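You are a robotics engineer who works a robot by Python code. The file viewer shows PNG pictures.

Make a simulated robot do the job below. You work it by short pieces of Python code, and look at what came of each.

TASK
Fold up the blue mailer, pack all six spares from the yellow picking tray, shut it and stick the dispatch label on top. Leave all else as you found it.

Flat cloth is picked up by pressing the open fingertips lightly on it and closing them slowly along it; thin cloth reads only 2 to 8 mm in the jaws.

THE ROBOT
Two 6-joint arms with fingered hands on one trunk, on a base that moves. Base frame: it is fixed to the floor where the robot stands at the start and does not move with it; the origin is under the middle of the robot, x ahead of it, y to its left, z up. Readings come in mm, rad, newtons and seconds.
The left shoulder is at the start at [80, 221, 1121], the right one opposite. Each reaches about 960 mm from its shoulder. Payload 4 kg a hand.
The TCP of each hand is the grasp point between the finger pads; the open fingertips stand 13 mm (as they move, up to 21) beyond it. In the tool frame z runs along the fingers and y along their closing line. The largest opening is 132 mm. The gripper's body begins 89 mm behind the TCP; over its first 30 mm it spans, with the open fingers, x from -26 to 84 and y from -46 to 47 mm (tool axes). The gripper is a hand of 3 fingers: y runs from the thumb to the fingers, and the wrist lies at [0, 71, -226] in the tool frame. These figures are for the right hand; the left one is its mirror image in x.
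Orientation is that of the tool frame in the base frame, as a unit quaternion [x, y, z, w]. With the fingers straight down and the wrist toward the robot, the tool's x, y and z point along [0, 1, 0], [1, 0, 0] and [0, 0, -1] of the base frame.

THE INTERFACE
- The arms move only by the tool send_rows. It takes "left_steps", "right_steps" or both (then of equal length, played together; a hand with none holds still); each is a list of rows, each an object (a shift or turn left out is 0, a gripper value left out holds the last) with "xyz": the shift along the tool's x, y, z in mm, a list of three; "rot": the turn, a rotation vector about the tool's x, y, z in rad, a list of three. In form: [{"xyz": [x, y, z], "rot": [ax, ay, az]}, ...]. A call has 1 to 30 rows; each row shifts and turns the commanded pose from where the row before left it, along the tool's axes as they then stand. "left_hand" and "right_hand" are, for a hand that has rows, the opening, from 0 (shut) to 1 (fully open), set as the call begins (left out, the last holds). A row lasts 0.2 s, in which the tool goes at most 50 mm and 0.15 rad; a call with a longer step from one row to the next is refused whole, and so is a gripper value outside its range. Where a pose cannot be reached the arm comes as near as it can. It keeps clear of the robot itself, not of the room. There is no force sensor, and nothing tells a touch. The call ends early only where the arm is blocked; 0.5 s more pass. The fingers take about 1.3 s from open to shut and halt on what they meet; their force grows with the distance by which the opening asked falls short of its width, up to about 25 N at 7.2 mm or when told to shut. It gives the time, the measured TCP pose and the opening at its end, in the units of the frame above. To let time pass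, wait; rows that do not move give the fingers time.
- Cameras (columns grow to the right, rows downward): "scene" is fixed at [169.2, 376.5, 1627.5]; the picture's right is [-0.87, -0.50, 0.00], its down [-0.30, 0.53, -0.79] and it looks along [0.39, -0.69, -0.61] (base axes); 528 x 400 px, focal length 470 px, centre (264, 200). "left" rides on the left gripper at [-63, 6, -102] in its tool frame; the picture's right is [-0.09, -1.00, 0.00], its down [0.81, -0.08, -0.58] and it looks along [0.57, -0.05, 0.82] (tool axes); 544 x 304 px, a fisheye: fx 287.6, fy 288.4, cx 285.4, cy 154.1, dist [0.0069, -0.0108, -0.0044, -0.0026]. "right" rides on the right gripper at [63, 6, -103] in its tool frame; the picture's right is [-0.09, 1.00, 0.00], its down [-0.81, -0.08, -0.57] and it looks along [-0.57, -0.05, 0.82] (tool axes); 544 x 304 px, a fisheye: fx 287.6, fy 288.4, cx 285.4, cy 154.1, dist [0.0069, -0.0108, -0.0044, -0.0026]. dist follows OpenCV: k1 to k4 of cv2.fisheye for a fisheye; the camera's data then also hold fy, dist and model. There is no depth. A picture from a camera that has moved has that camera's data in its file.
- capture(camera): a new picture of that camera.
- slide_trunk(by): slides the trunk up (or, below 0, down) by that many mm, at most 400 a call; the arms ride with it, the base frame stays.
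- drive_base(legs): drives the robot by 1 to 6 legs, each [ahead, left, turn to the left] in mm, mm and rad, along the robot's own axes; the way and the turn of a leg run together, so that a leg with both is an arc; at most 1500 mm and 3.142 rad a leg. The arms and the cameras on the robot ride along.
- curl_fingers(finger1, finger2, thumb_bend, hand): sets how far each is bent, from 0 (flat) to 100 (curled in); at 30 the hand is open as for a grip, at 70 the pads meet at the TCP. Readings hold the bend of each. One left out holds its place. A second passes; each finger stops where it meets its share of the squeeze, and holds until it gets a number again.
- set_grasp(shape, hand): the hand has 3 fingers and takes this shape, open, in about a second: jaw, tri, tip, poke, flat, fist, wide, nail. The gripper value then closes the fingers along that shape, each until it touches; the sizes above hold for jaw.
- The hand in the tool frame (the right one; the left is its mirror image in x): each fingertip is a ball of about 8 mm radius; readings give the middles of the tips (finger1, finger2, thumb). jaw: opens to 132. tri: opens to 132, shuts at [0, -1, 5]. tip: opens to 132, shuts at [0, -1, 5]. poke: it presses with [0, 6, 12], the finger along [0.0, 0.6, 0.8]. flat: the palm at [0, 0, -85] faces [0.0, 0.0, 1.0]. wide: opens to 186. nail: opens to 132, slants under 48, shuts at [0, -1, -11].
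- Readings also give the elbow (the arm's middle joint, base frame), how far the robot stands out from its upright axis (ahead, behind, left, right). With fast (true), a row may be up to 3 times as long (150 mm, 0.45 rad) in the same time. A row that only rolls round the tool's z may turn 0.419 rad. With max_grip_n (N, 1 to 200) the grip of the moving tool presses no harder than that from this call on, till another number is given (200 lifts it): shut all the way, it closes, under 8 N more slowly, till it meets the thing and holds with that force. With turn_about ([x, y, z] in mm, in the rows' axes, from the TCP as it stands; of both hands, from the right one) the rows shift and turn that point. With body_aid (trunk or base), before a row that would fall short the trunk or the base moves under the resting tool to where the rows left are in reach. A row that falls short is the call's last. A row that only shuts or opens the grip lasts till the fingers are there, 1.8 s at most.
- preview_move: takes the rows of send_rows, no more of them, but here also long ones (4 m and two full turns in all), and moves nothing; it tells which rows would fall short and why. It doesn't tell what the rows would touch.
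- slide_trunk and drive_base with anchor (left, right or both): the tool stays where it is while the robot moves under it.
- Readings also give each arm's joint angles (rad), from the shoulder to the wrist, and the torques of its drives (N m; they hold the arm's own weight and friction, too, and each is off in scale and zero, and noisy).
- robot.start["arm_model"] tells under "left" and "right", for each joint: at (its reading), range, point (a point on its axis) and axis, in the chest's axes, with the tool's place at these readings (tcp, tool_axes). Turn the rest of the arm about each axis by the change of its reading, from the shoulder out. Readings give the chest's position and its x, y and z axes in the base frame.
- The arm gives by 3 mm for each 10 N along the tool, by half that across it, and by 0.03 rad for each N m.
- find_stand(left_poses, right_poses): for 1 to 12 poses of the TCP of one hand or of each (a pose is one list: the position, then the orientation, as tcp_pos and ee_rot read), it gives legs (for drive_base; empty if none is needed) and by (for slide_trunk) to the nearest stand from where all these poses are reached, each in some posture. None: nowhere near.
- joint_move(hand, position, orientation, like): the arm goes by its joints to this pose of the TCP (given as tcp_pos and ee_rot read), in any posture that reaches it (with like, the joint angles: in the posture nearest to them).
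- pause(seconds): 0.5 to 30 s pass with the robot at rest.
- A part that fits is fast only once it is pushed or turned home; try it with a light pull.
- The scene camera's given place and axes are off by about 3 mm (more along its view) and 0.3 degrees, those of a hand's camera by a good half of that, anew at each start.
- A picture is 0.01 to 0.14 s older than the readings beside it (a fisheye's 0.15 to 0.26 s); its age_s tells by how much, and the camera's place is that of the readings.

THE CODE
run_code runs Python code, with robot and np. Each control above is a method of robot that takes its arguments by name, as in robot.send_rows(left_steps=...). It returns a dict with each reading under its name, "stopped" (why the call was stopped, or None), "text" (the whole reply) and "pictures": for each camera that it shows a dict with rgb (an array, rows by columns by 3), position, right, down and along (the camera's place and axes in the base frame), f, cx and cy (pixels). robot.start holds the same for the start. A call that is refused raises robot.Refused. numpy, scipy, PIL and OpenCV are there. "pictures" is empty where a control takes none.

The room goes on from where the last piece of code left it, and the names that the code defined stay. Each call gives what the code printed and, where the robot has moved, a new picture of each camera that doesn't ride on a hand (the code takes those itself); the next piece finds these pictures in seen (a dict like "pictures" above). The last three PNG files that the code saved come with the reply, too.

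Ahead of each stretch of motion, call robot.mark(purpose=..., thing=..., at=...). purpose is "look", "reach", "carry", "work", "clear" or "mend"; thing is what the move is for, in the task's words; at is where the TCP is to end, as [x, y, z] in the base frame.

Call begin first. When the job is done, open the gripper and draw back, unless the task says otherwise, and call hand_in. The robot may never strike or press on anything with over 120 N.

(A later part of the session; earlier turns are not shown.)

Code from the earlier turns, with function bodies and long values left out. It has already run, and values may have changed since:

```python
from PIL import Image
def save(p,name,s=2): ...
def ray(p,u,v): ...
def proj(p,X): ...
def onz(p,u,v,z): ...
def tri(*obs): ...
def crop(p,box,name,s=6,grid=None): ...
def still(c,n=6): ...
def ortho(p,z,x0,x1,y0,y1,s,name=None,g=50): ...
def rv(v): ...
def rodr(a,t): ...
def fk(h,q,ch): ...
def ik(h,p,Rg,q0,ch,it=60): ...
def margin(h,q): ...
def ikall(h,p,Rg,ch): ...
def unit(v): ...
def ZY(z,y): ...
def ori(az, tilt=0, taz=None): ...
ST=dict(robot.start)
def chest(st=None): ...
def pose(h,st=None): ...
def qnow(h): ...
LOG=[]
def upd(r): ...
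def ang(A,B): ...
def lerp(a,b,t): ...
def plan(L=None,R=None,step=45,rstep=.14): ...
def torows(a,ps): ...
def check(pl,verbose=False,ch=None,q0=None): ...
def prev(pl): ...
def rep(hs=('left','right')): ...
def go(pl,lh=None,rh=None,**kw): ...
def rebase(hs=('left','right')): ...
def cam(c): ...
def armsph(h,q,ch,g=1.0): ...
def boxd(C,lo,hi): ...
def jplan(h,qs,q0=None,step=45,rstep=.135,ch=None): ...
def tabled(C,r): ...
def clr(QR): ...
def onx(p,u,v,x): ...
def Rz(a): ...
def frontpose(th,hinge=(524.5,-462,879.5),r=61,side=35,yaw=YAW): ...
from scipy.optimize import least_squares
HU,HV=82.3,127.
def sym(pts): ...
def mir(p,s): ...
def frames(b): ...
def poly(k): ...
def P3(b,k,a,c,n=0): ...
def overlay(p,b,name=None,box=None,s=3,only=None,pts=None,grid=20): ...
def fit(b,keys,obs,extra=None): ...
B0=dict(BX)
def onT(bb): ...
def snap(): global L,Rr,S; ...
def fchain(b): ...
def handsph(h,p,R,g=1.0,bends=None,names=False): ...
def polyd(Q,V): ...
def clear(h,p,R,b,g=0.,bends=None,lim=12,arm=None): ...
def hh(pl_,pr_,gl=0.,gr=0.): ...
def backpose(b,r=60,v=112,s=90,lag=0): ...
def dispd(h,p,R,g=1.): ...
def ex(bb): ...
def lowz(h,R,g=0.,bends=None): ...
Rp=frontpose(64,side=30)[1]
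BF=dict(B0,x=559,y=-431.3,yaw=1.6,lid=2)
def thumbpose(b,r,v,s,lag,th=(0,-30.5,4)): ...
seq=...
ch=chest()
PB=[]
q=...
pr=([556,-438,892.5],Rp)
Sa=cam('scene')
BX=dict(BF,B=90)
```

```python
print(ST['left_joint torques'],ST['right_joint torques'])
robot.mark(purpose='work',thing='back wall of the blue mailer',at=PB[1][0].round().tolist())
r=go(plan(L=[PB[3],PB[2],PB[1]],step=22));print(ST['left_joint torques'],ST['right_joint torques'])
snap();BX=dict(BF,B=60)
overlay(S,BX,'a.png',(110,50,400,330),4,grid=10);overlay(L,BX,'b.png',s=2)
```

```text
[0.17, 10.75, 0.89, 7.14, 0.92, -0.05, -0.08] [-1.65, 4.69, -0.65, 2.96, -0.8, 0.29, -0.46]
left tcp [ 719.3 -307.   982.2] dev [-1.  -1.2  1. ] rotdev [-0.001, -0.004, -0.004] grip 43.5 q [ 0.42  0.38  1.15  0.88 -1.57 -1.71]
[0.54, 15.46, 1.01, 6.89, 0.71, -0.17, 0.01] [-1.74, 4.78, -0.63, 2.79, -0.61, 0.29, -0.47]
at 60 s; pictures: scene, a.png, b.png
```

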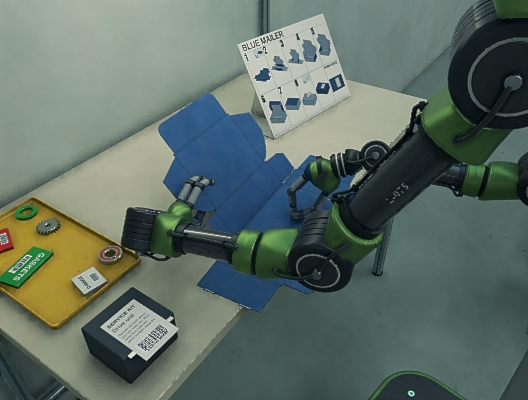

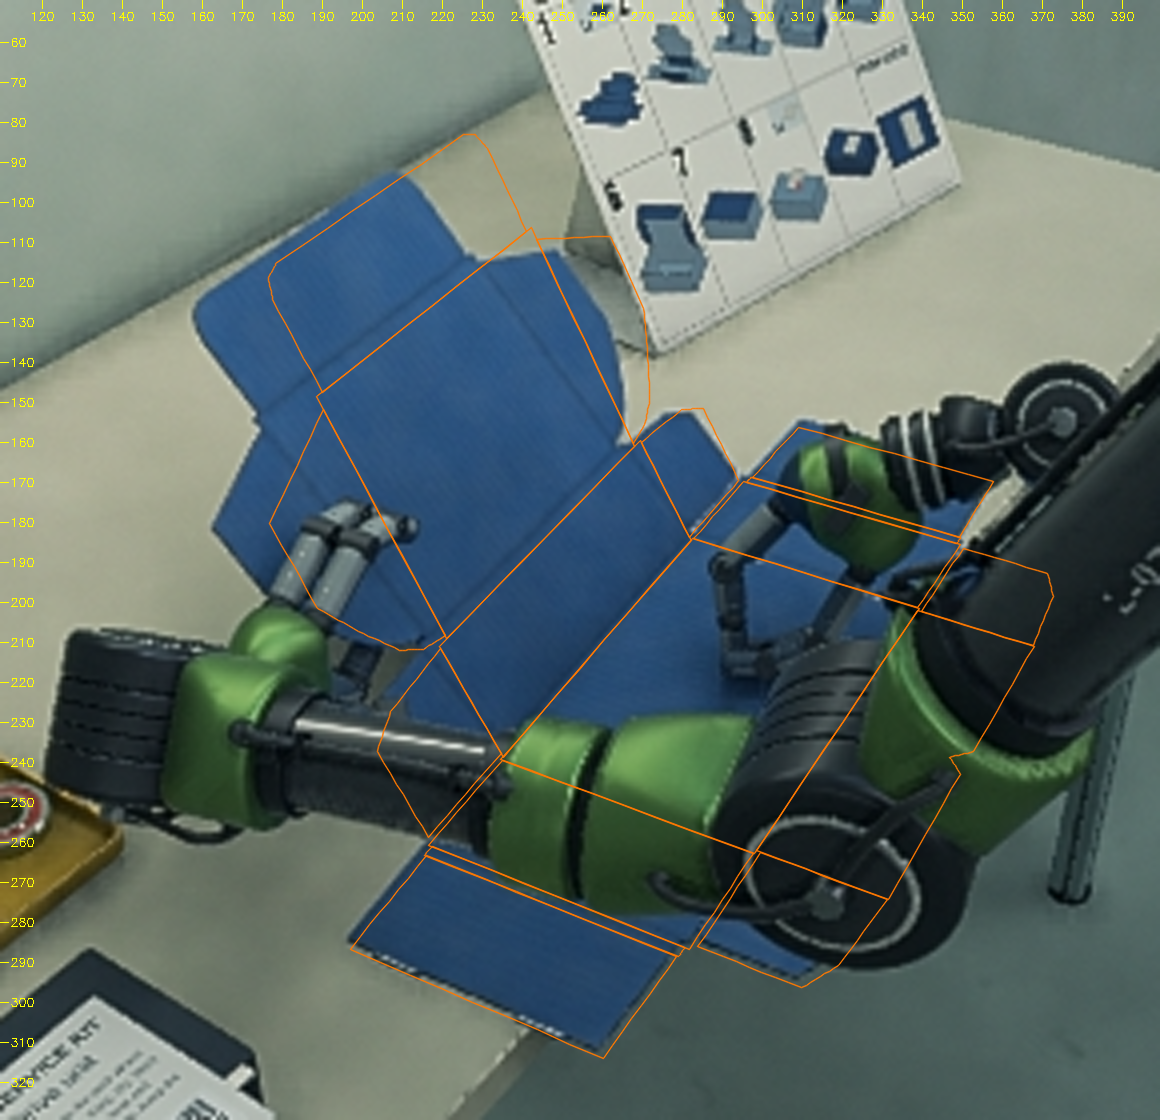

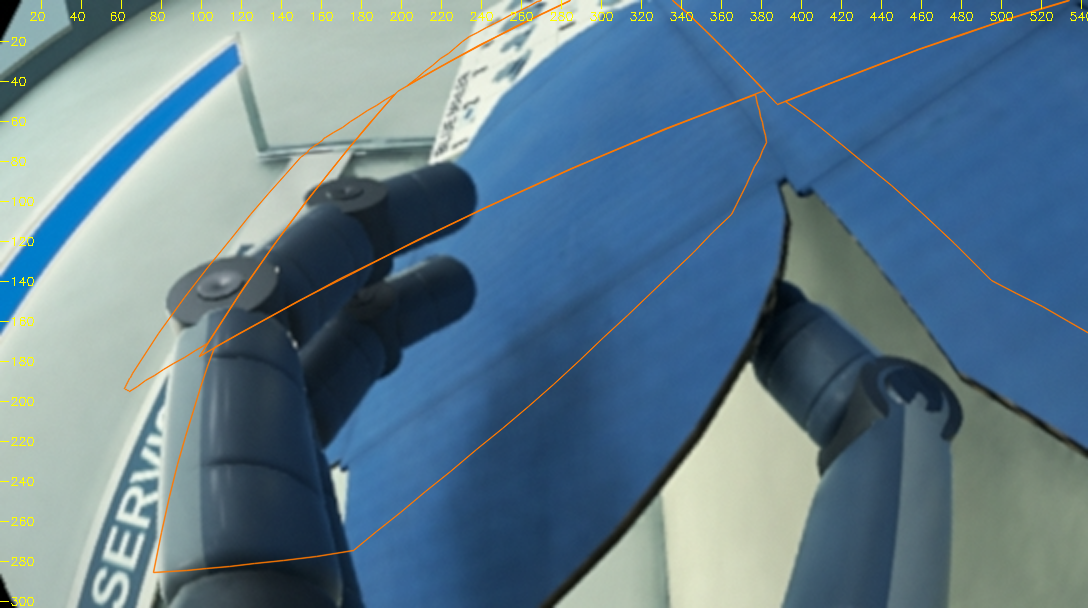

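```python
p22=thumbpose(dict(BF,B=24),108,117,95,50)
print(p22[0],clear('left',*p22,dict(BF,B=24),.33,lim=8),clear('left',*p22,dict(BF,B=40),.33,lim=8),dispd('left',*p22,.33))
robot.mark(purpose='work',thing='back wall of the blue mailer',at=p22[0].round().tolist())
r=go(plan(L=[PB[0],p22],step=20));print(ST['left_joint torques'],ST['right_joint torques'])
snap();BX=dict(BF,B=30)
overlay(S,BX,'a.png',(110,50,400,330),4,grid=10);overlay(L,BX,'b.png',s=2)
```

```text
[ 753.31 -304.84  942.59] ['lid:thtip 1o', 'DL:thtip 1o'] ['lid:f1d -4o', 'DL:f1m -10i'] 29.37722978133172
left tcp [ 754.  -304.3  944.1] dev [0.7 0.5 1.5] rotdev [-0.003, 0.0, 0.002] grip 43.3 q [ 0.41  0.75  0.39  0.81 -1.61 -1.58]
[0.01, 19.22, 1.24, 5.84, 0.66, -0.49, -0.09] [-1.73, 4.95, -0.59, 2.77, -0.57, 0.42, -0.43]
at 61 s; pictures: scene, a.png, b.png
```

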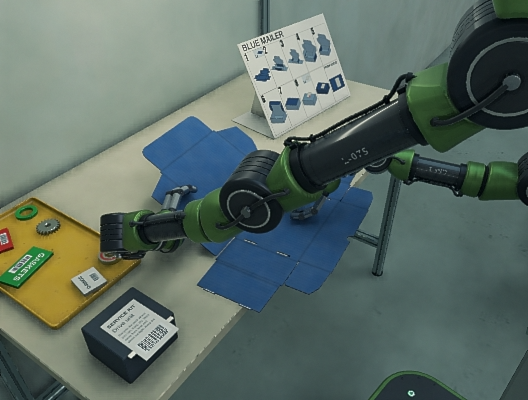

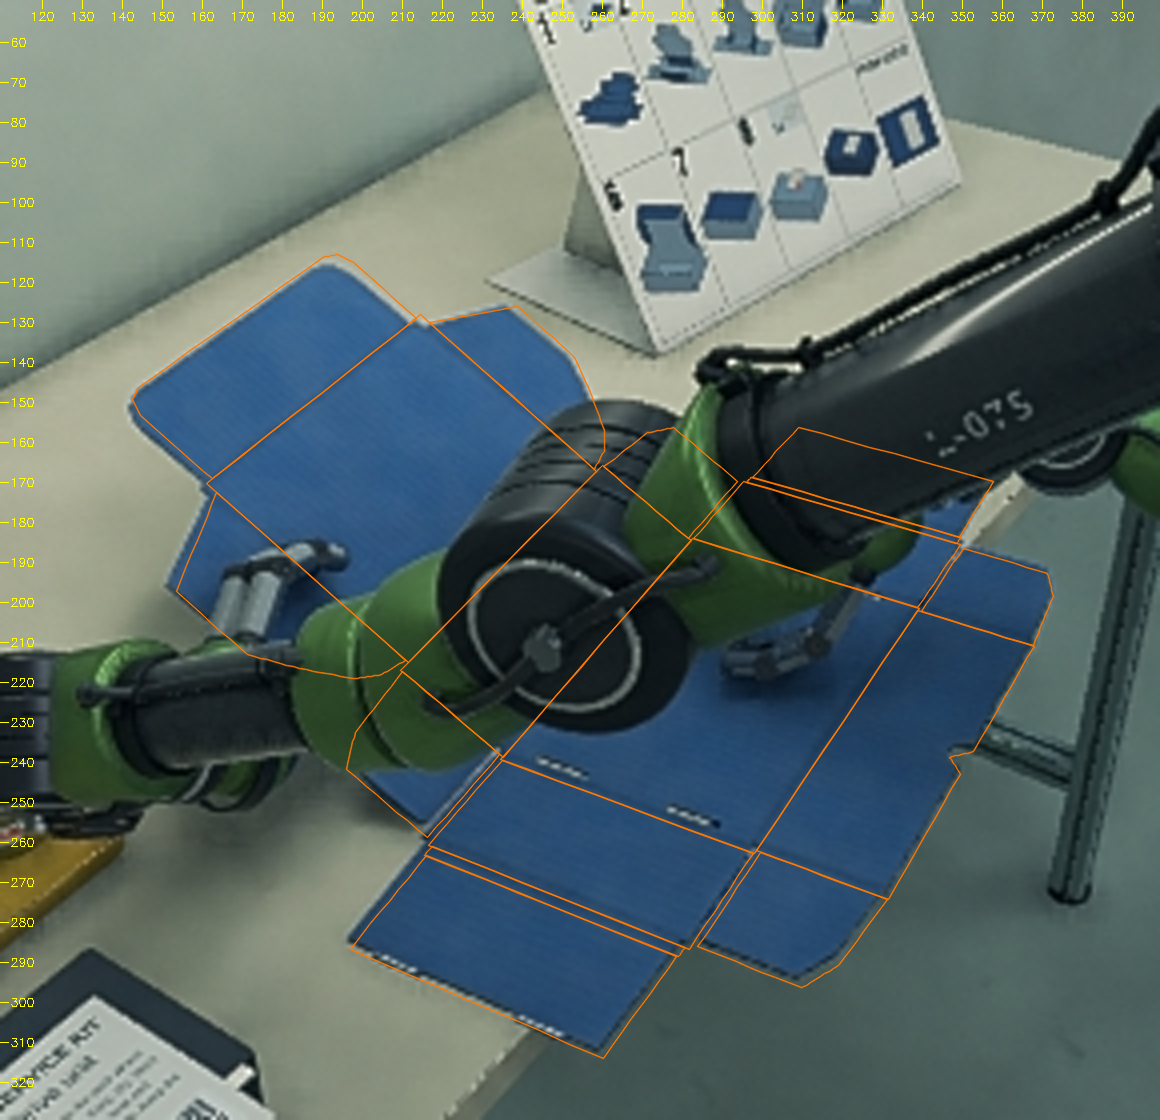

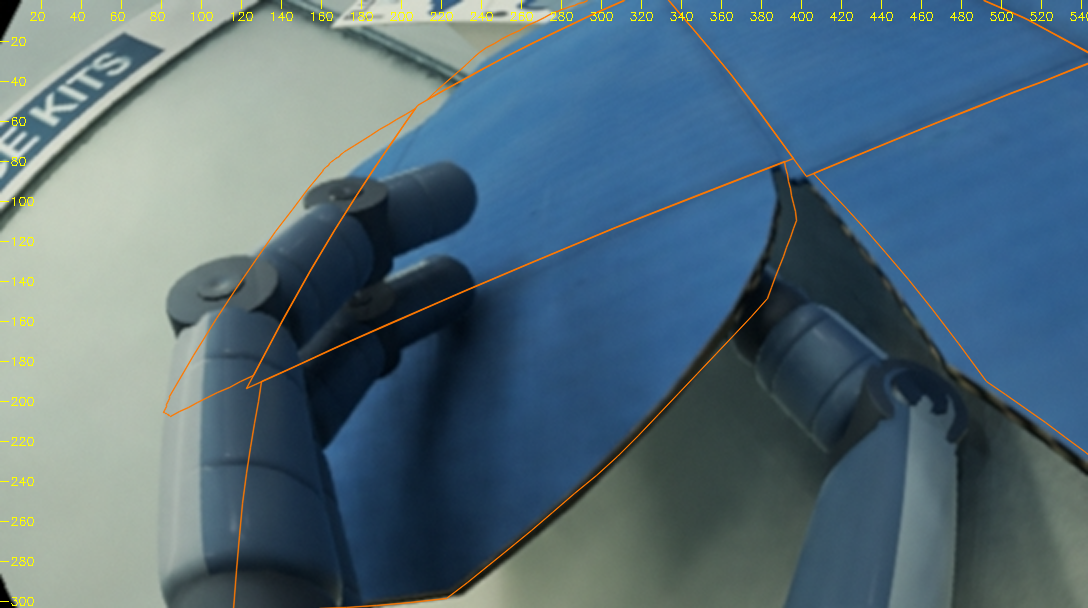

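```python
obs=[(L,'B',79.5,117,388,81),(L,'B',0,125,553,26),(L,'DL',73,-68,228,298),
 (S,'DR',73,122,238,126),(S,'IL',77,76,259.7,312),(S,'IL',77,-76,196.3,284.3),(S,'lid',160,-114,215.5,130),(S,'lid',160,114,160,170.5),(S,'base',-HU,HV,298.7,261),(S,'FL',79,62,309.3,294),(S,'DL',73,-122,151,196),(S,'base',44.5,121.5,249.8,241.4),(S,'base',-44.5,121.5,282.7,253.3)]
BX=fit(dict(BF,B=30),['x','y','z','yaw','B','lid','DL'],obs[:1]+obs[2:])
print(clear('left',*pose('left'),BX,.33,lim=10),clear('right',*pose('right'),BX,0))
p,R=pose('right');print([p+R@np.array(t) for t in ST['right_fingertips']])
overlay(L,BX,'b.png',s=2);overlay(Rr,BX,'c.png',s=2)
for e in LOG[-8:]:print(e['time'],e['left_joint torques'],e['right_joint torques'],e['right_tcp_pos'])
```

```text
{'x': 559.3, 'y': -432.8, 'z': 884.3, 'yaw': 1.2, 'B': 26.7, 'lid': 2.5, 'DL': -1.4} res [0.1 0.1 0.5 0.5 0.3 2.3 0.6 0.9 0.3 1.9 0.5 1.1]
['lid:f2tip -1i', 'DL:f2tip -3i'] ['base:f1tip -9o', 'table:f1tip -2']
[array([ 562.8 , -446.68,  892.34]), array([ 553.43, -425.  ,  900.07]), array([ 556.83, -436.56,  895.56])]
44.1 [0.34, 18.61, 0.86, 6.63, 0.87, -0.46, -0.1] [-3.12, 0.35, -0.69, 7.92, 0.41, -0.08, 0.05] [434.9, -459.4, 975.7]
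45.8 [0.43, 18.89, 0.8, 6.29, 0.87, -0.5, -0.18] [-2.99, 7.81, -0.6, 7.32, 0.24, -0.53, 0.05] [544.4, -443.1, 949.8]
50.5 [0.4, 19.68, 0.81, 7.32, 1.52, -1.16, -0.28] [-1.32, 3.74, -0.5, 1.95, -1.33, 0.2, -0.68] [555.5, -437.1, 902.0]
53.6 [0.38, 10.61, 0.97, 8.24, 1.46, -0.29, -0.01] [-1.59, 4.52, -0.63, 3.22, -0.89, 0.3, -0.45] [557.3, -437.0, 897.0]
55.7 [0.15, 5.63, 0.78, 7.37, 0.97, -0.29, -0.02] [-1.32, 4.24, -0.63, 3.25, -0.93, 0.31, -0.48] [557.3, -437.1, 897.0]
58.0 [0.17, 10.75, 0.89, 7.14, 0.92, -0.05, -0.08] [-1.65, 4.69, -0.65, 2.96, -0.8, 0.29, -0.46] [557.3, -437.1, 897.0]
59.8 [0.54, 15.46, 1.01, 6.89, 0.71, -0.17, 0.01] [-1.74, 4.78, -0.63, 2.79, -0.61, 0.29, -0.47] [557.4, -437.1, 897.0]
61.3 [0.01, 19.22, 1.24, 5.84, 0.66, -0.49, -0.09] [-1.73, 4.95, -0.59, 2.77, -0.57, 0.42, -0.43] [557.4, -437.1, 896.9]
at 61 s; pictures: b.png, c.png
```

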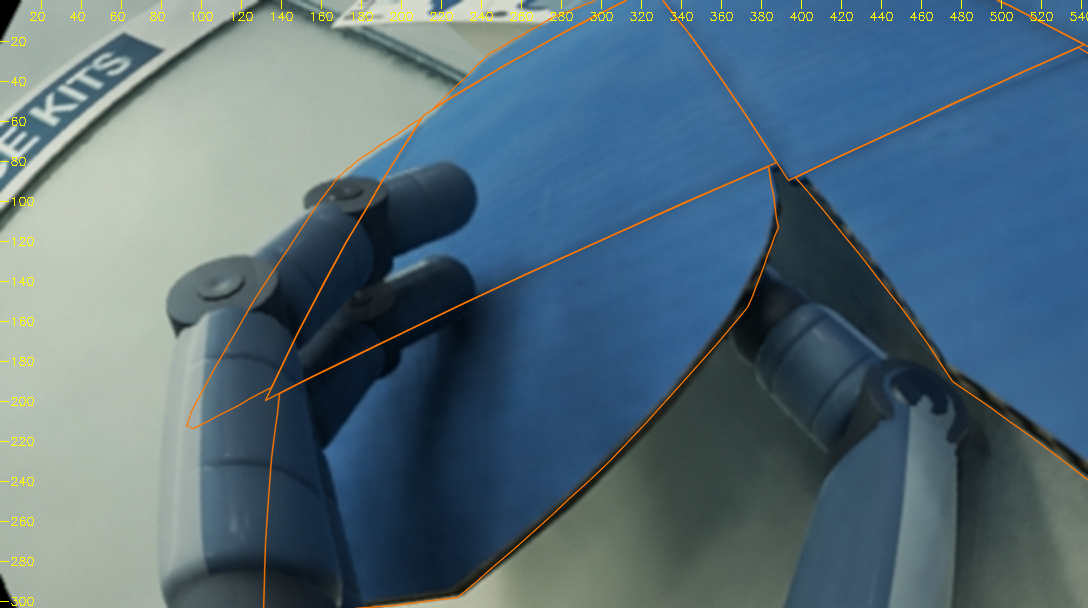

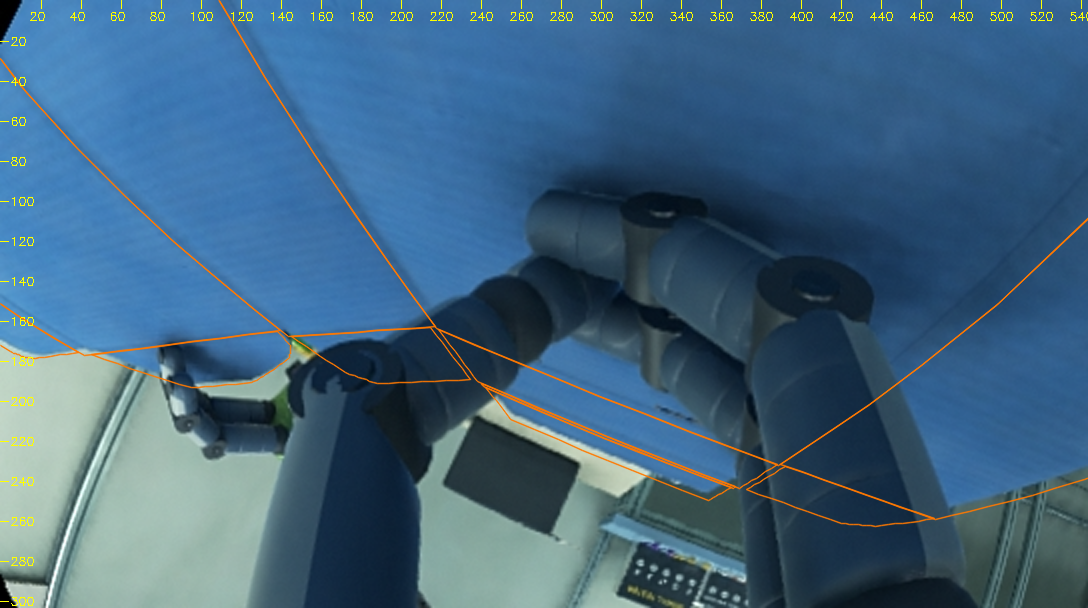

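```python
ZT=881.5;B0['z']=882.8
BF=dict(B0,x=559.3,y=-432,yaw=1.4,lid=2)
def tipoff(h,R,n,g=0.,bends=None):
    """TCP offset so that the hand's foremost sphere along -n touches the plane through the origin, tips centred on the origin"""
    C,r,N=handsph(h,np.zeros(3),R,g,bends,True);m=np.array([('tip' in x) or x.endswith('d') for x in N]);C=C[m];r=r[m]
    d=C@n-r;i=d.argmin();return -(C[i]-n*r[i])
def beakon(h,b,k,a,c,R,side=-1,push=0):
    o,Rk=frames(b)[k];n=Rk[:,2]*side;return o+Rk@np.array([a,c,0])+n*(1.2-push)+tipoff(h,R,n),R
def sweep(h,pl,bs,g=0.,lim=8,q0=None,other=None):
    q=qnow(h) if q0 is None else q0;ch=chest()
    for i,(p,R) in enumerate(pl):
        b=bs[i] if isinstance(bs,list) else bs
        q,e=ik(h,p,R,q,ch);s=''
        if other is not None: s=hh((p,R),other[0],g,other[1]) if h=='left' else hh(other[0],(p,R),other[1],g)
        print(i,p.round(),'m%.2f'%margin(h,q),'ERR%.0f'%e if e>1 else '',clear(h,p,R,b,g,lim=lim,arm=q),s)
    return q
PB=[thumbpose(dict(BF,B=th),110,117,s,lag) for th,s,lag in[(36,95,48),(50,93,40),(65,90,38),(80,86,38),(95,81,40),(108,77,43),(120,75,48)]]
b120=dict(BF,B=120)
print(clear('right',*pose('right'),b120,0,lim=25),clear('left',*PB[-1],b120,.33))
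Rb=ori(-115,22,70)
W=[([552,-445,908],Rp),([520,-560,925],Rp),([515,-700,945],Rp),([600,-715,985],ori(-125,25,60)),([655,-620,975],Rb),beakon('right',b120,'B',58,-60,Rb,push=-14)]
plR=plan(R=W,step=40)
q=sweep('right',plR['right'],b120,lim=25,other=(PB[-1],.33))
ths=[120,128,136,144,152,160,166,172];arc=[beakon('right',dict(BF,B=t),'B',58,-60,Rb) for t in ths]
sweep('right',arc,[dict(BF,B=t) for t in ths],q0=q,other=(PB[-1],.33))
```

```text
['base:f1tip -8i', 'B:thp 15i', 'lid:thp 12i', 'table:f1tip -5'] ['lid:thtip 0o', 'DL:f2p -4i']
0 [ 552. -445.  908.] m0.35  ['base:f1tip 3i', 'B:thp 21i', 'lid:thp 11i', 'table:f1tip 6'] (130, 'f1tip', 'f2tip')
1 [ 544. -474.  912.] m0.46  ['base:f1tip 7i', 'lid:thp 16i', 'DR:body 22i', 'table:f1tip 10'] (152, 'f1tip', 'f2tip')
2 [ 536. -502.  916.] m0.55  ['base:f1tip 12i', 'lid:thp 21i', 'table:f1tip 14'] (176, 'f1tip', 'f2tip')
3 [ 528. -531.  921.] m0.63  ['base:f1tip 16i', 'OR:f1d 23i', 'table:f1tip 18'] (201, 'f1tip', 'f2tip')
4 [ 520. -560.  925.] m0.65  ['base:f1tip 21i', 'OR:f1tip 20i', 'table:f1tip 23'] (228, 'f1tip', 'f2tip')
5 [ 519. -595.  930.] m0.66  [] (261, 'f1tip', 'f2tip')
6 [ 518. -630.  935.] m0.68  [] (293, 'f2tip', 'f2tip')
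7 [ 516. -665.  940.] m0.70  [] (326, 'f2tip', 'f2tip')
8 [ 515. -700.  945.] m0.74  [] (359, 'f2tip', 'f2tip')
9 [ 527. -702.  951.] m0.77  [] (361, 'f2tip', 'f2tip')
10 [ 539. -704.  956.] m0.70  [] (363, 'f2tip', 'f2tip')
11 [ 551. -706.  962.] m0.63  [] (366, 'f2tip', 'f2tip')
12 [ 564. -709.  968.] m0.57  [] (369, 'f2tip', 'f2tip')
13 [ 576. -711.  974.] m0.50  [] (370, 'f2tip', 'thm')
14 [ 588. -713.  979.] m0.44  [] (371, 'f2tip', 'thm')
15 [ 600. -715.  985.] m0.38  [] (372, 'f2tip', 'thm')
16 [ 618. -683.  982.] m0.40  [] (340, 'thtip', 'thm')
17 [ 637. -652.  978.] m0.42  [] (310, 'thtip', 'thm')
18 [ 655. -620.  975.] m0.44  [] (282, 'thtip', 'thm')
19 [ 655. -585.  967.] m0.49  ['BR:f2d 24o'] (247, 'thtip', 'thm')
20 [ 654. -549.  960.] m0.55  ['B:f2d 21o', 'BR:f2m 20o', 'lid:f2d 25o', 'DR:f2m 20o'] (212, 'thtip', 'thm')
21 [ 654. -514.  952.] m0.62  ['B:f2m 16o', 'BR:f2m 18o', 'lid:f2m 16o', 'DR:f2m 16o'] (178, 'thtip', 'thm')
22 [ 654. -478.  945.] m0.69  ['B:f2m 13o', 'lid:f2m 13o', 'DR:forearm 19o', 'T:forearm 25o'] (145, 'thtip', 'thp')
0 [ 642. -478.  938.] m0.69  ['B:f2m -1o', 'lid:f2m -1o'] (139, 'thtip', 'thp')
1 [ 634. -479.  934.] m0.69  ['B:f2m -0o', 'lid:f2m 2o'] (137, 'thtip', 'thp')
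2 [ 621. -491.  937.] m0.65  ['B:f2tip -0o', 'lid:f2m 3o'] (145, 'thtip', 'thp')
3 [ 615. -491.  932.] m0.66  ['B:f2tip -0o', 'lid:f2m 5o'] (143, 'thtip', 'thp')
4 [ 610. -491.  925.] m0.66  ['B:f2tip -0o', 'lid:f2m 7o'] (142, 'thtip', 'thp')
5 [ 605. -491.  919.] m0.67  ['B:f2tip -0o'] (142, 'thtip', 'thp')
6 [ 602. -491.  913.] m0.68  ['B:f2tip -0o'] (142, 'thtip', 'thp')
7 [ 600. -491.  907.] m0.68  ['base:f1tip 7i', 'B:f2tip 0o'] (142, 'thtip', 'thp')
at 61 s; pictures: none, as the robot has not moved
```

```python
Rb=ori(-102,20,98)
W=[([552,-445,908],Rp),([522,-560,925],Rp),([525,-685,950],ori(-150,35,50)),([600,-700,985],ori(-120,25,75)),([650,-610,965],Rb),beakon('right',b120,'B',58,-60,Rb,push=-10)]
plR=plan(R=W,step=40)
q=sweep('right',plR['right'],b120,lim=14)
arc=[beakon('right',dict(BF,B=t),'B',58,-60,Rb) for t in ths]
sweep('right',arc,[dict(BF,B=t) for t in ths],q0=q)
robot.mark(purpose='work',thing='back wall of the blue mailer',at=PB[-1][0].round().tolist())
r=go(plan(L=PB,step=25))
robot.mark(purpose='reach',thing='back wall of the blue mailer',at=W[-1][0].round().tolist())
r=go({'right':plR['right'][:2]})
snap();overlay(S,b120,'a.png',(150,50,420,330),4,grid=10);overlay(Rr,b120,'c.png',s=2)
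```

```text
0 [ 552. -445.  908.] m0.35  ['base:f1tip 3i', 'lid:thp 11i', 'table:f1tip 6'] 
1 [ 544. -474.  912.] m0.46  ['base:f1tip 7i', 'table:f1tip 10'] 
2 [ 537. -502.  916.] m0.55  ['base:f1tip 12i'] 
3 [ 530. -531.  921.] m0.63  [] 
4 [ 522. -560.  925.] m0.66  [] 
5 [ 523. -591.  931.] m0.67  [] 
6 [ 524. -622.  938.] m0.69  [] 
7 [ 524. -654.  944.] m0.72  [] 
8 [ 525. -685.  950.] m0.69  [] 
9 [ 544. -689.  959.] m0.58  [] 
10 [ 562. -692.  968.] m0.48  [] 
11 [ 581. -696.  976.] m0.38  [] 
12 [ 600. -700.  985.] m0.29  [] 
13 [ 617. -670.  978.] m0.27  [] 
14 [ 633. -640.  972.] m0.26  [] 
15 [ 650. -610.  965.] m0.25  [] 
16 [ 649. -579.  961.] m0.29  [] 
17 [ 647. -548.  957.] m0.34  [] 
18 [ 646. -518.  953.] m0.38  ['B:f2tip 13o'] 
19 [ 644. -487.  948.] m0.43  ['B:f2tip 10o'] 
0 [ 636. -487.  943.] m0.43  ['B:f2tip 0o', 'lid:f2m 5o'] 
1 [ 628. -487.  940.] m0.43  ['B:f2tip 0o', 'lid:f2m 7o'] 
2 [ 621. -487.  936.] m0.43  ['B:f2tip -0o'] 
3 [ 615. -488.  930.] m0.43  ['B:f2tip -0o'] 
4 [ 610. -488.  924.] m0.43  ['B:f2tip -0o'] 
5 [ 605. -488.  917.] m0.44  ['B:f2tip -0o'] 
6 [ 603. -488.  912.] m0.45  ['B:f2tip -0o'] 
7 [ 601. -488.  906.] m0.45  ['base:f1tip 5i', 'B:f2tip 0o', 'table:f1tip 8'] 
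left tcp [ 564.9 -311.1  992.5] dev [ 2.  -0.1 -0.6] rotdev [0.003, 0.002, 0.003] grip 43.3 q [ 0.49 -0.13  1.84  1.09 -1.25 -2.76]
right tcp [ 545.7 -473.7  911. ] dev [ 1.2  0.1 -1.2] rotdev [0.005, -0.006, 0.007] grip 0.0 q [-0.29 -0.18  1.83 -2.38  0.55 -0.32]
at 66 s; pictures: scene, a.png, c.png
```

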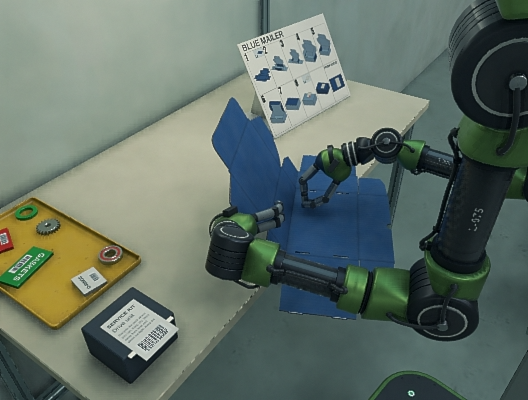

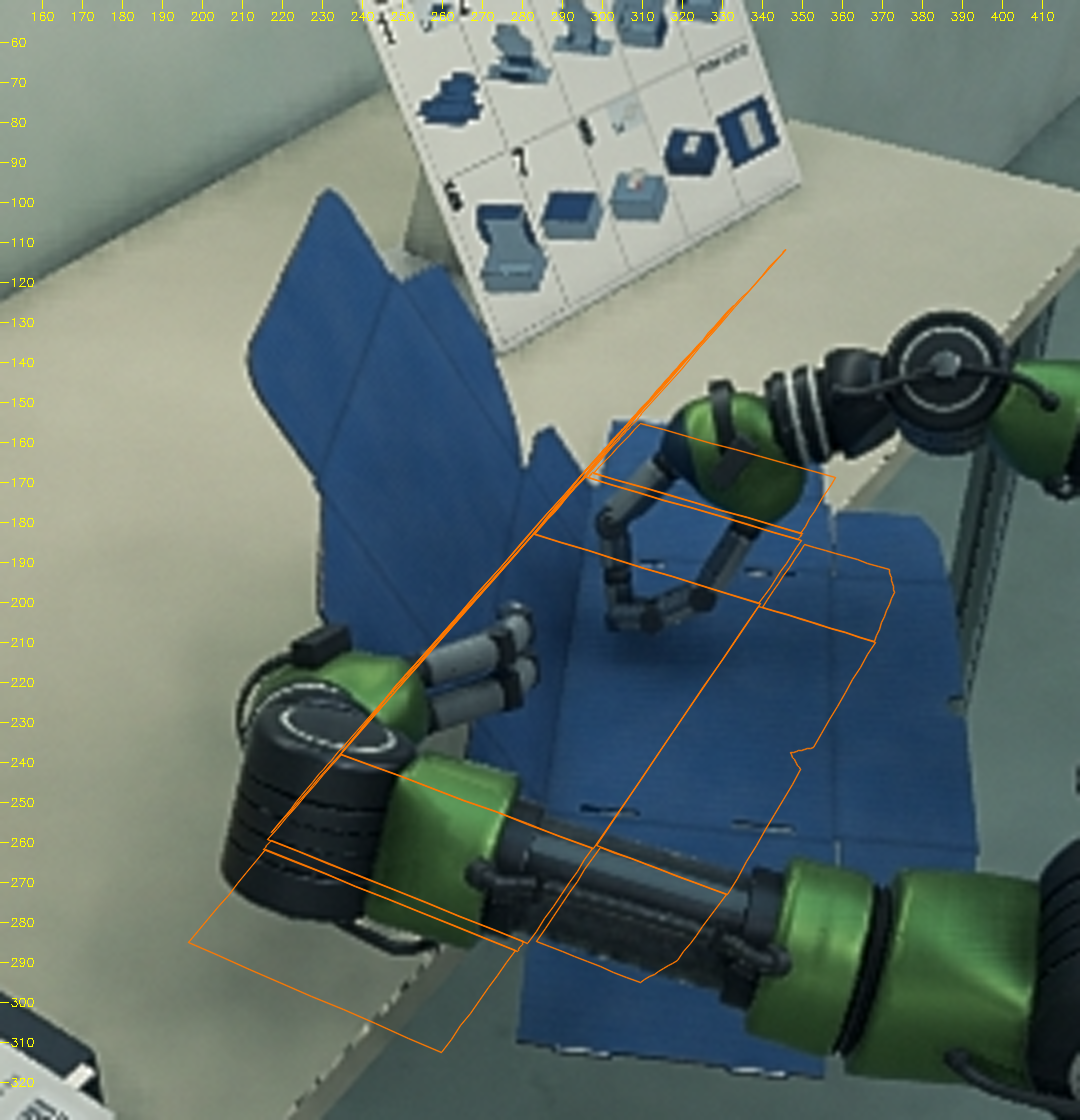

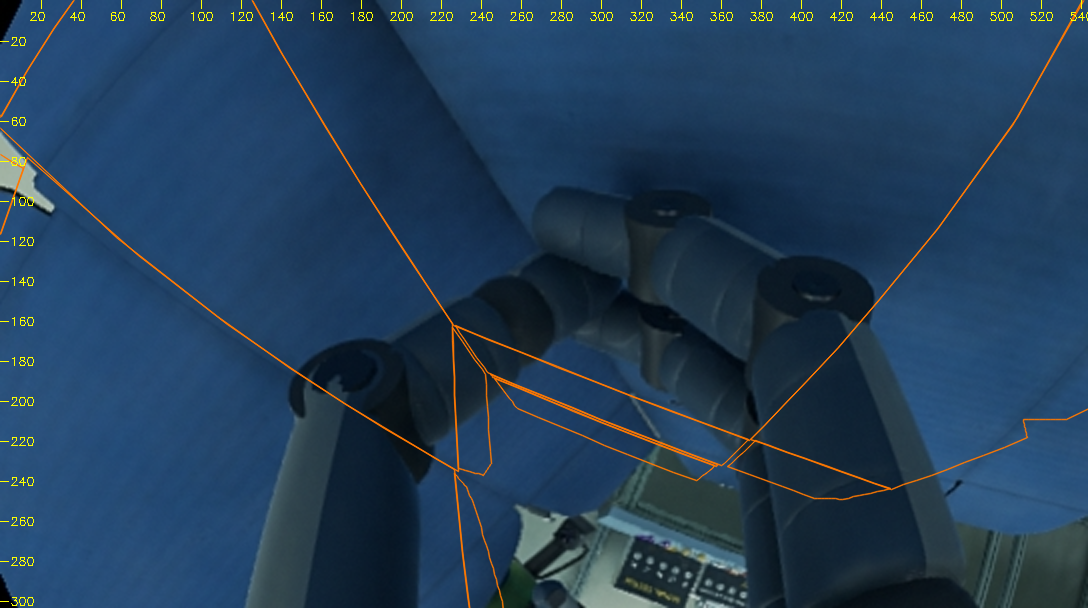

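```python
overlay(S,None,'a.png',(200,85,410,330),5,grid=10);overlay(L,None,'b.png',s=2);overlay(Rr,None,'c.png',s=2)
obs=[(S,'DR',73,122,260,116),(S,'IL',77,76,355,318.5),(S,'IL',77,-76,278.5,309.7),(S,'lid',160,-114,249,119),(S,'lid',160,114,229,169),(S,'base',-HU,-HV,357.5,194),(S,'base',-HU,HV,359,260),(S,'base',44.5,121.5,302,252),(S,'base',-44.5,121.5,340,256.3),(S,'base',-44.5,-121.5,342,193),(S,'IR',77,76,302.5,154.5),(S,'BR',79,62,286.5,156),(S,'F',68,0,386.5,225.5),(Rr,'B',79.5,117,27,105)]
BX=fit(dict(BF,x=470,yaw=25,B=65),['x','y','z','yaw','pitch','roll','B','lid'],obs)
print([P3(BX,'base',a,c) for a in(-HU,HU) for c in(HV,-HV)]);print(clear('right',*pose('right'),BX,0,lim=20),clear('left',*pose('left'),BX,.33))
```

```text
{'x': 515.9, 'y': -553.5, 'z': 812.4, 'yaw': 19.8, 'pitch': -6.0, 'roll': -4.3, 'B': 30.1, 'lid': 25.4} res [  7.2  10.5   9.7   8.   11.2   2.1   7.4   4.1   3.5   0.6   6.5   0.1   8.5 212.5]
[array([ 396.86, -461.79,  794.36]), array([ 480.87, -700.74,  813.32]), array([ 550.88, -406.29,  811.45]), array([ 634.88, -645.24,  830.42])]
['table:f1tip 9'] []
at 66 s; pictures: a.png, b.png, c.png
```

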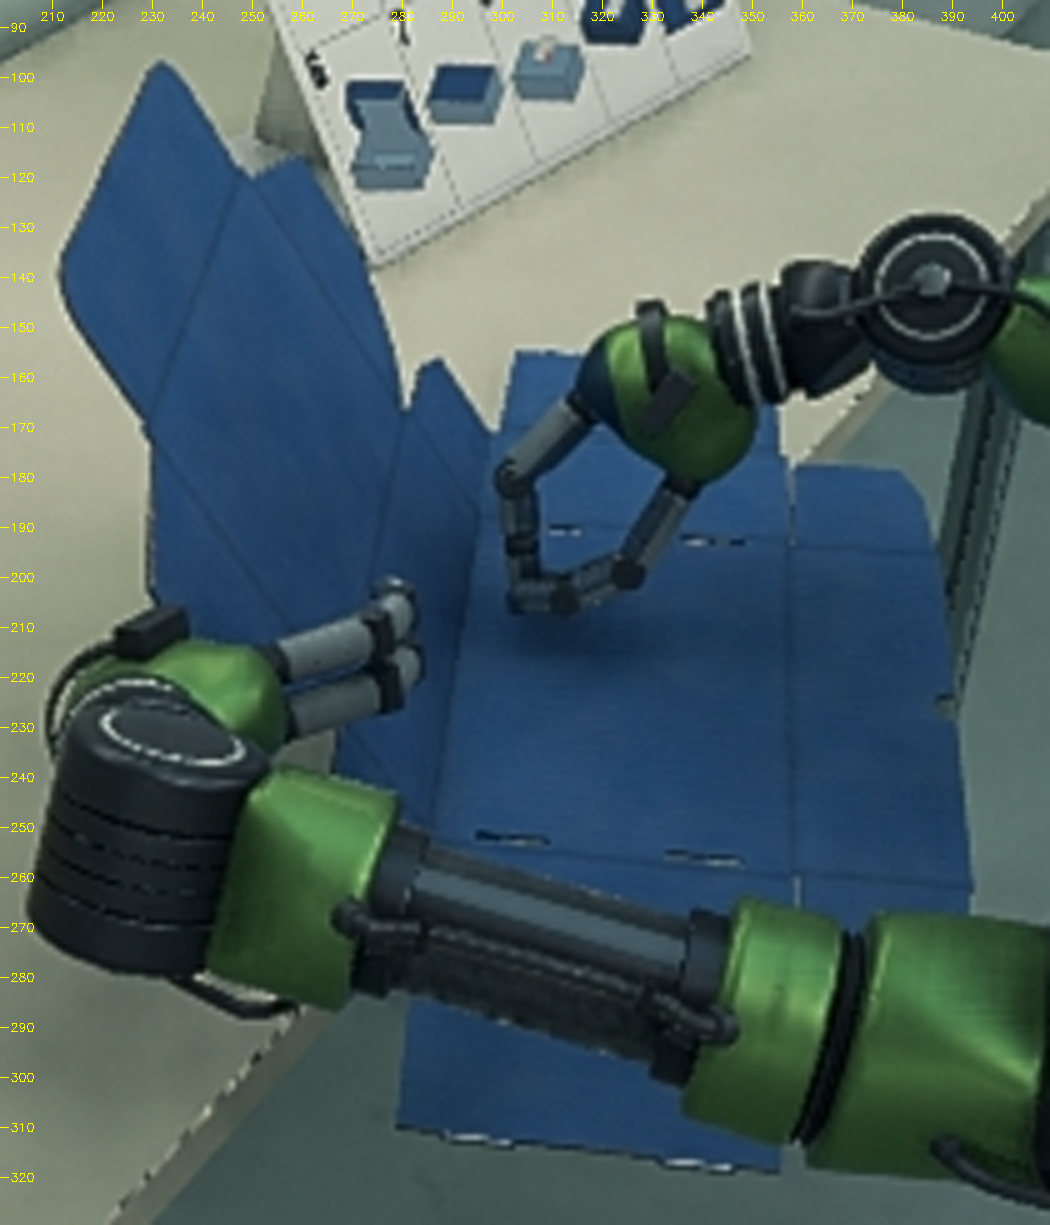

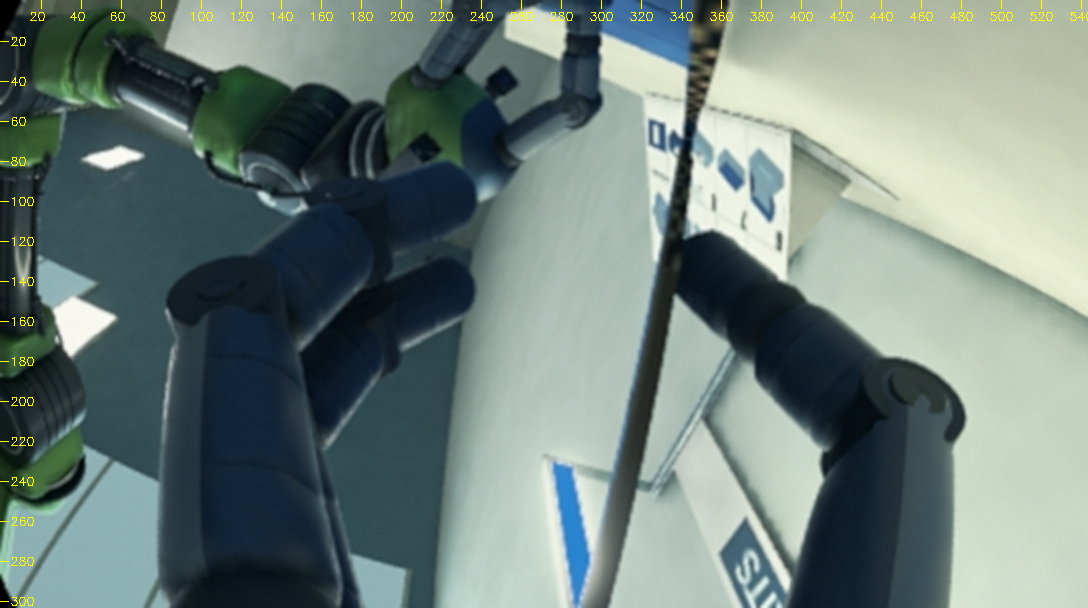

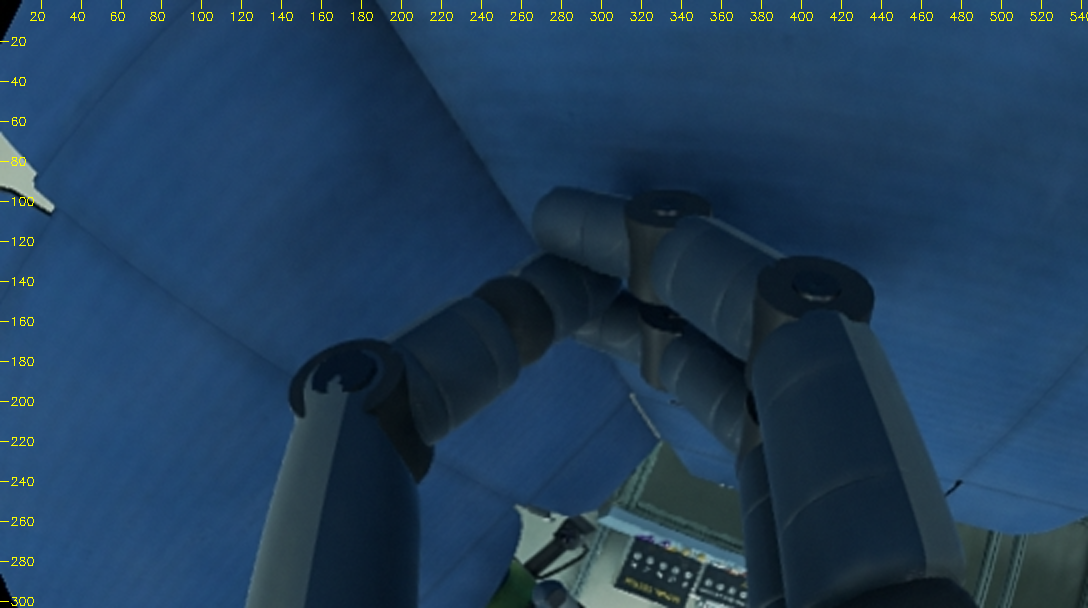

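```python
obs[-1]=(Rr,'B',79.5,-117,27,105);obs+=[(Rr,'base',HU,HV,315,196),(Rr,'base',-HU,HV,473,247),(Rr,'B',79.5,117,258,252)]
BX=fit(dict(BF,x=470,yaw=25,B=60),['x','y','z','yaw','pitch','roll','B','lid'],obs)
print([P3(BX,'base',a,c) for a in(-HU,HU) for c in(HV,-HV)]);print(clear('right',*pose('right'),BX,0,lim=20),clear('left',*pose('left'),BX,.33))
def tpoly(k):
    V=np.array(poly(k),float);W_=np.roll(V,-1,0);cr=V[:,0]*W_[:,1]-W_[:,0]*V[:,1];A=cr.sum()/2;return abs(A),((V+W_)*cr[:,None]).sum(0)/(6*A)
def com(b):
    F=frames(b);A=[tpoly(k)[0] for k in F];return sum(a*(F[k][0]+F[k][1]@np.r_[tpoly(k)[1],0]) for a,k in zip(A,F))/sum(A)
def edge(y): return 497+0.083*(y+445)
c=com(BX);print('com',c,'edge',edge(c[1]))
o,Rk=frames(BX)['base'];print('right tcp in base',Rk.T@(pose('right')[0]-o))
o,Rk=frames(BX)['B'];p,R=pose('left');print('left tips in B',[Rk.T@(p+R@np.array(t)-o) for t in ST['left_fingertips']])
overlay(S,BX,'a.png',(150,50,420,330),4,grid=10);overlay(L,BX,'b.png',s=2);overlay(Rr,BX,'c.png',s=2)
```

```text
{'x': 481.7, 'y': -456.0, 'z': 890.6, 'yaw': 21.1, 'pitch': 0.1, 'roll': -0.2, 'B': 52.0, 'lid': 13.0} res [ 0.9  2.5  3.1  2.7  0.5  1.8  2.4  2.6  1.   0.5  0.5  2.8  1.5  1.6 25.3 30.5  4.9]
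[array([ 359.24, -367.05,  890.16]), array([ 450.49, -604.09,  891.25]), array([ 512.85, -307.92,  889.86]), array([ 604.1 , -544.96,  890.95])]
['base:f1tip -2i', 'B:thtip 19i', 'table:f1tip 9'] ['lid:thtip -1o', 'DL:body -18o']
com [ 530.83 -436.84  943.8 ] edge 497.6773885978783
right tcp in base [ 53.36 -39.6   20.38]
left tips in B [array([ 87.43, 113.94,  48.82]), array([108.8 , 105.71,  58.63]), array([117.45,  92.04,  -0.96])]
at 66 s; pictures: a.png, b.png, c.png
```

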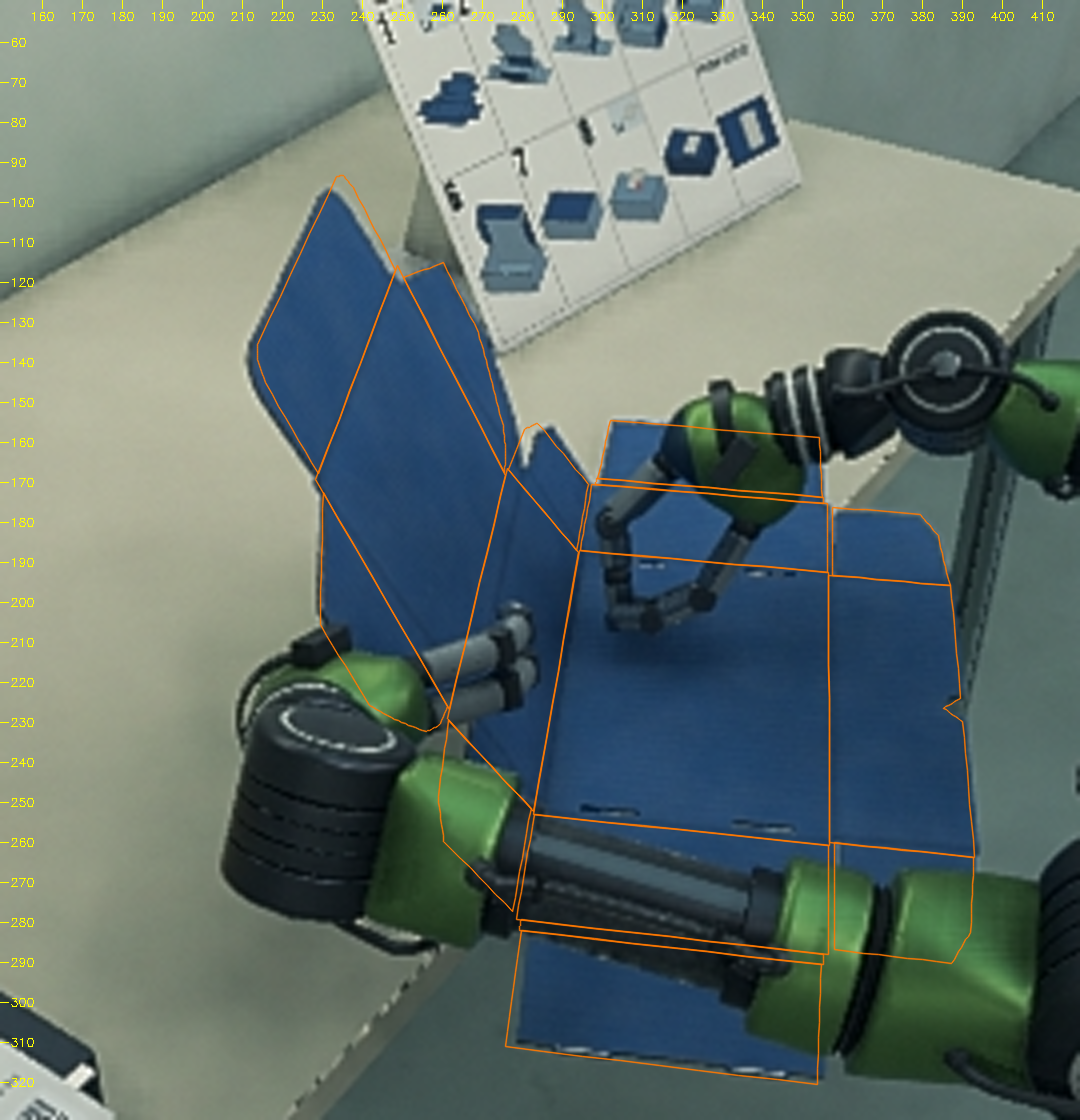

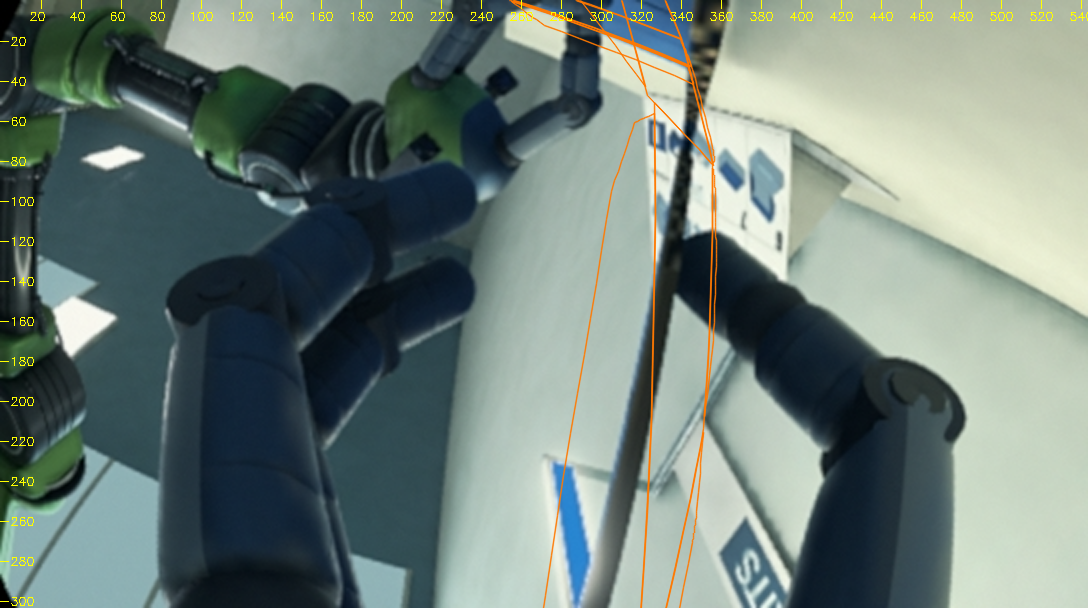

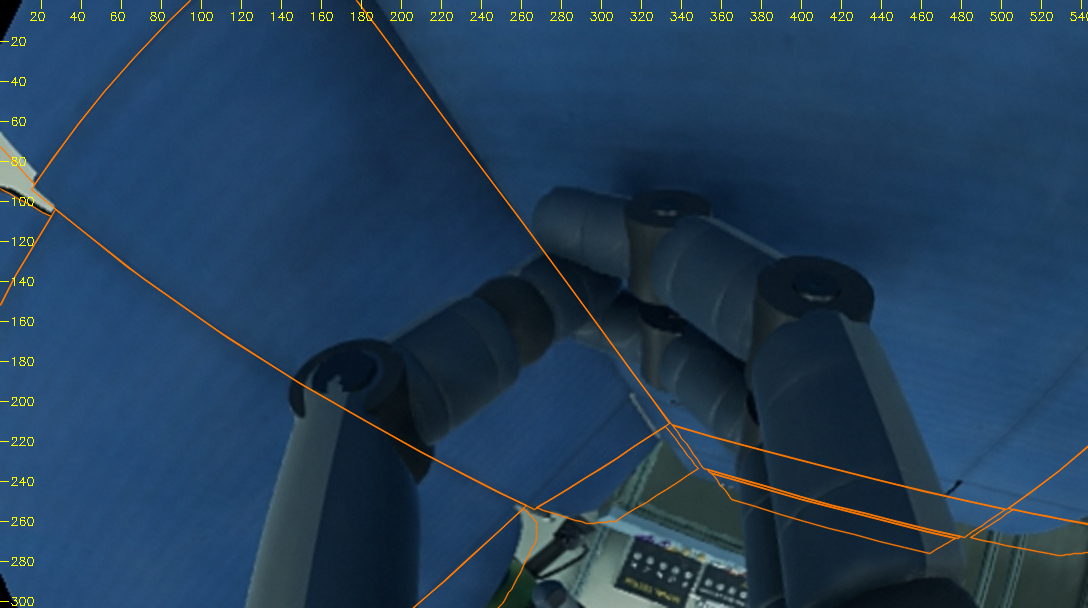

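```python
def fit(b,keys,obs,extra=None,loss='linear'):
    def res(x):
        bb=dict(b,**dict(zip(keys,x)));F=frames(bb);r=[(proj(p,F[k][0]+F[k][1]@np.array([a,c,0.]))[0]-[u,v])*(1 if p.get('model')!='fisheye' else .6) for p,k,a,c,u,v in obs]
        return np.r_[np.concatenate(r),(x-x0)*.003,extra(bb) if extra else []]
    x0=np.array([b[k] for k in keys],float);s=least_squares(res,x0,loss=loss)
    bb=dict(b,**dict(zip(keys,s.x)));print({k:round(float(bb[k]),1) for k in keys},'res',np.linalg.norm(s.fun[:2*len(obs)].reshape(-1,2),axis=1).round(1));return bb
obs2=obs+[(S,'B',79.5,-118,280.5,166.5),(S,'base',HU,-HV,295.5,187.5),(S,'T',68,-106,232,96.5)]
BX=fit(dict(BF,x=475,y=-450,z=895,yaw=23,B=62,roll=5),['x','y','z','yaw','pitch','roll','B','lid'],obs2)
print([P3(BX,'base',a,c) for a in(-HU,HU) for c in(HV,-HV)]);print(clear('right',*pose('right'),BX,0,lim=20),clear('left',*pose('left'),BX,.33))
c=com(BX);print('com',c,'edge',edge(c[1]))
o,Rk=frames(BX)['base'];print('right tcp in base',Rk.T@(pose('right')[0]-o))
o,Rk=frames(BX)['B'];p,R=pose('left');print('left tips in B',[Rk.T@(p+R@np.array(t)-o) for t in ST['left_fingertips']])
overlay(S,BX,'a.png',(150,50,420,330),4,grid=10);overlay(L,BX,'b.png',s=2);overlay(Rr,BX,'c.png',s=2)
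```

```text
{'x': 485.5, 'y': -455.2, 'z': 888.6, 'yaw': 20.2, 'pitch': 2.4, 'roll': -0.1, 'B': 61.8, 'lid': 1.8} res [ 0.8  5.6  6.9  2.3  2.7  2.4  4.8  5.1  3.1  0.9  1.5  0.9  2.6  3.2 11.  14.8  3.7  2.2  2.2  2.1]
[array([ 364.44, -364.42,  891.71]), array([ 452.23, -602.77,  892.23]), array([ 518.77, -307.59,  884.95]), array([ 606.56, -545.94,  885.47])]
['base:f1tip 2i', 'table:f1tip 9'] ['lid:thtip 1o', 'DL:body -16o']
com [ 533.63 -437.33  942.32] edge 497.6365058517537
right tcp in base [ 49.13 -38.23  24.37]
left tips in B [array([ 94.57, 116.11,  44.12]), array([117.12, 108.02,  50.94]), array([117.97,  95.04,  -9.43])]
at 66 s; pictures: a.png, b.png, c.png
```

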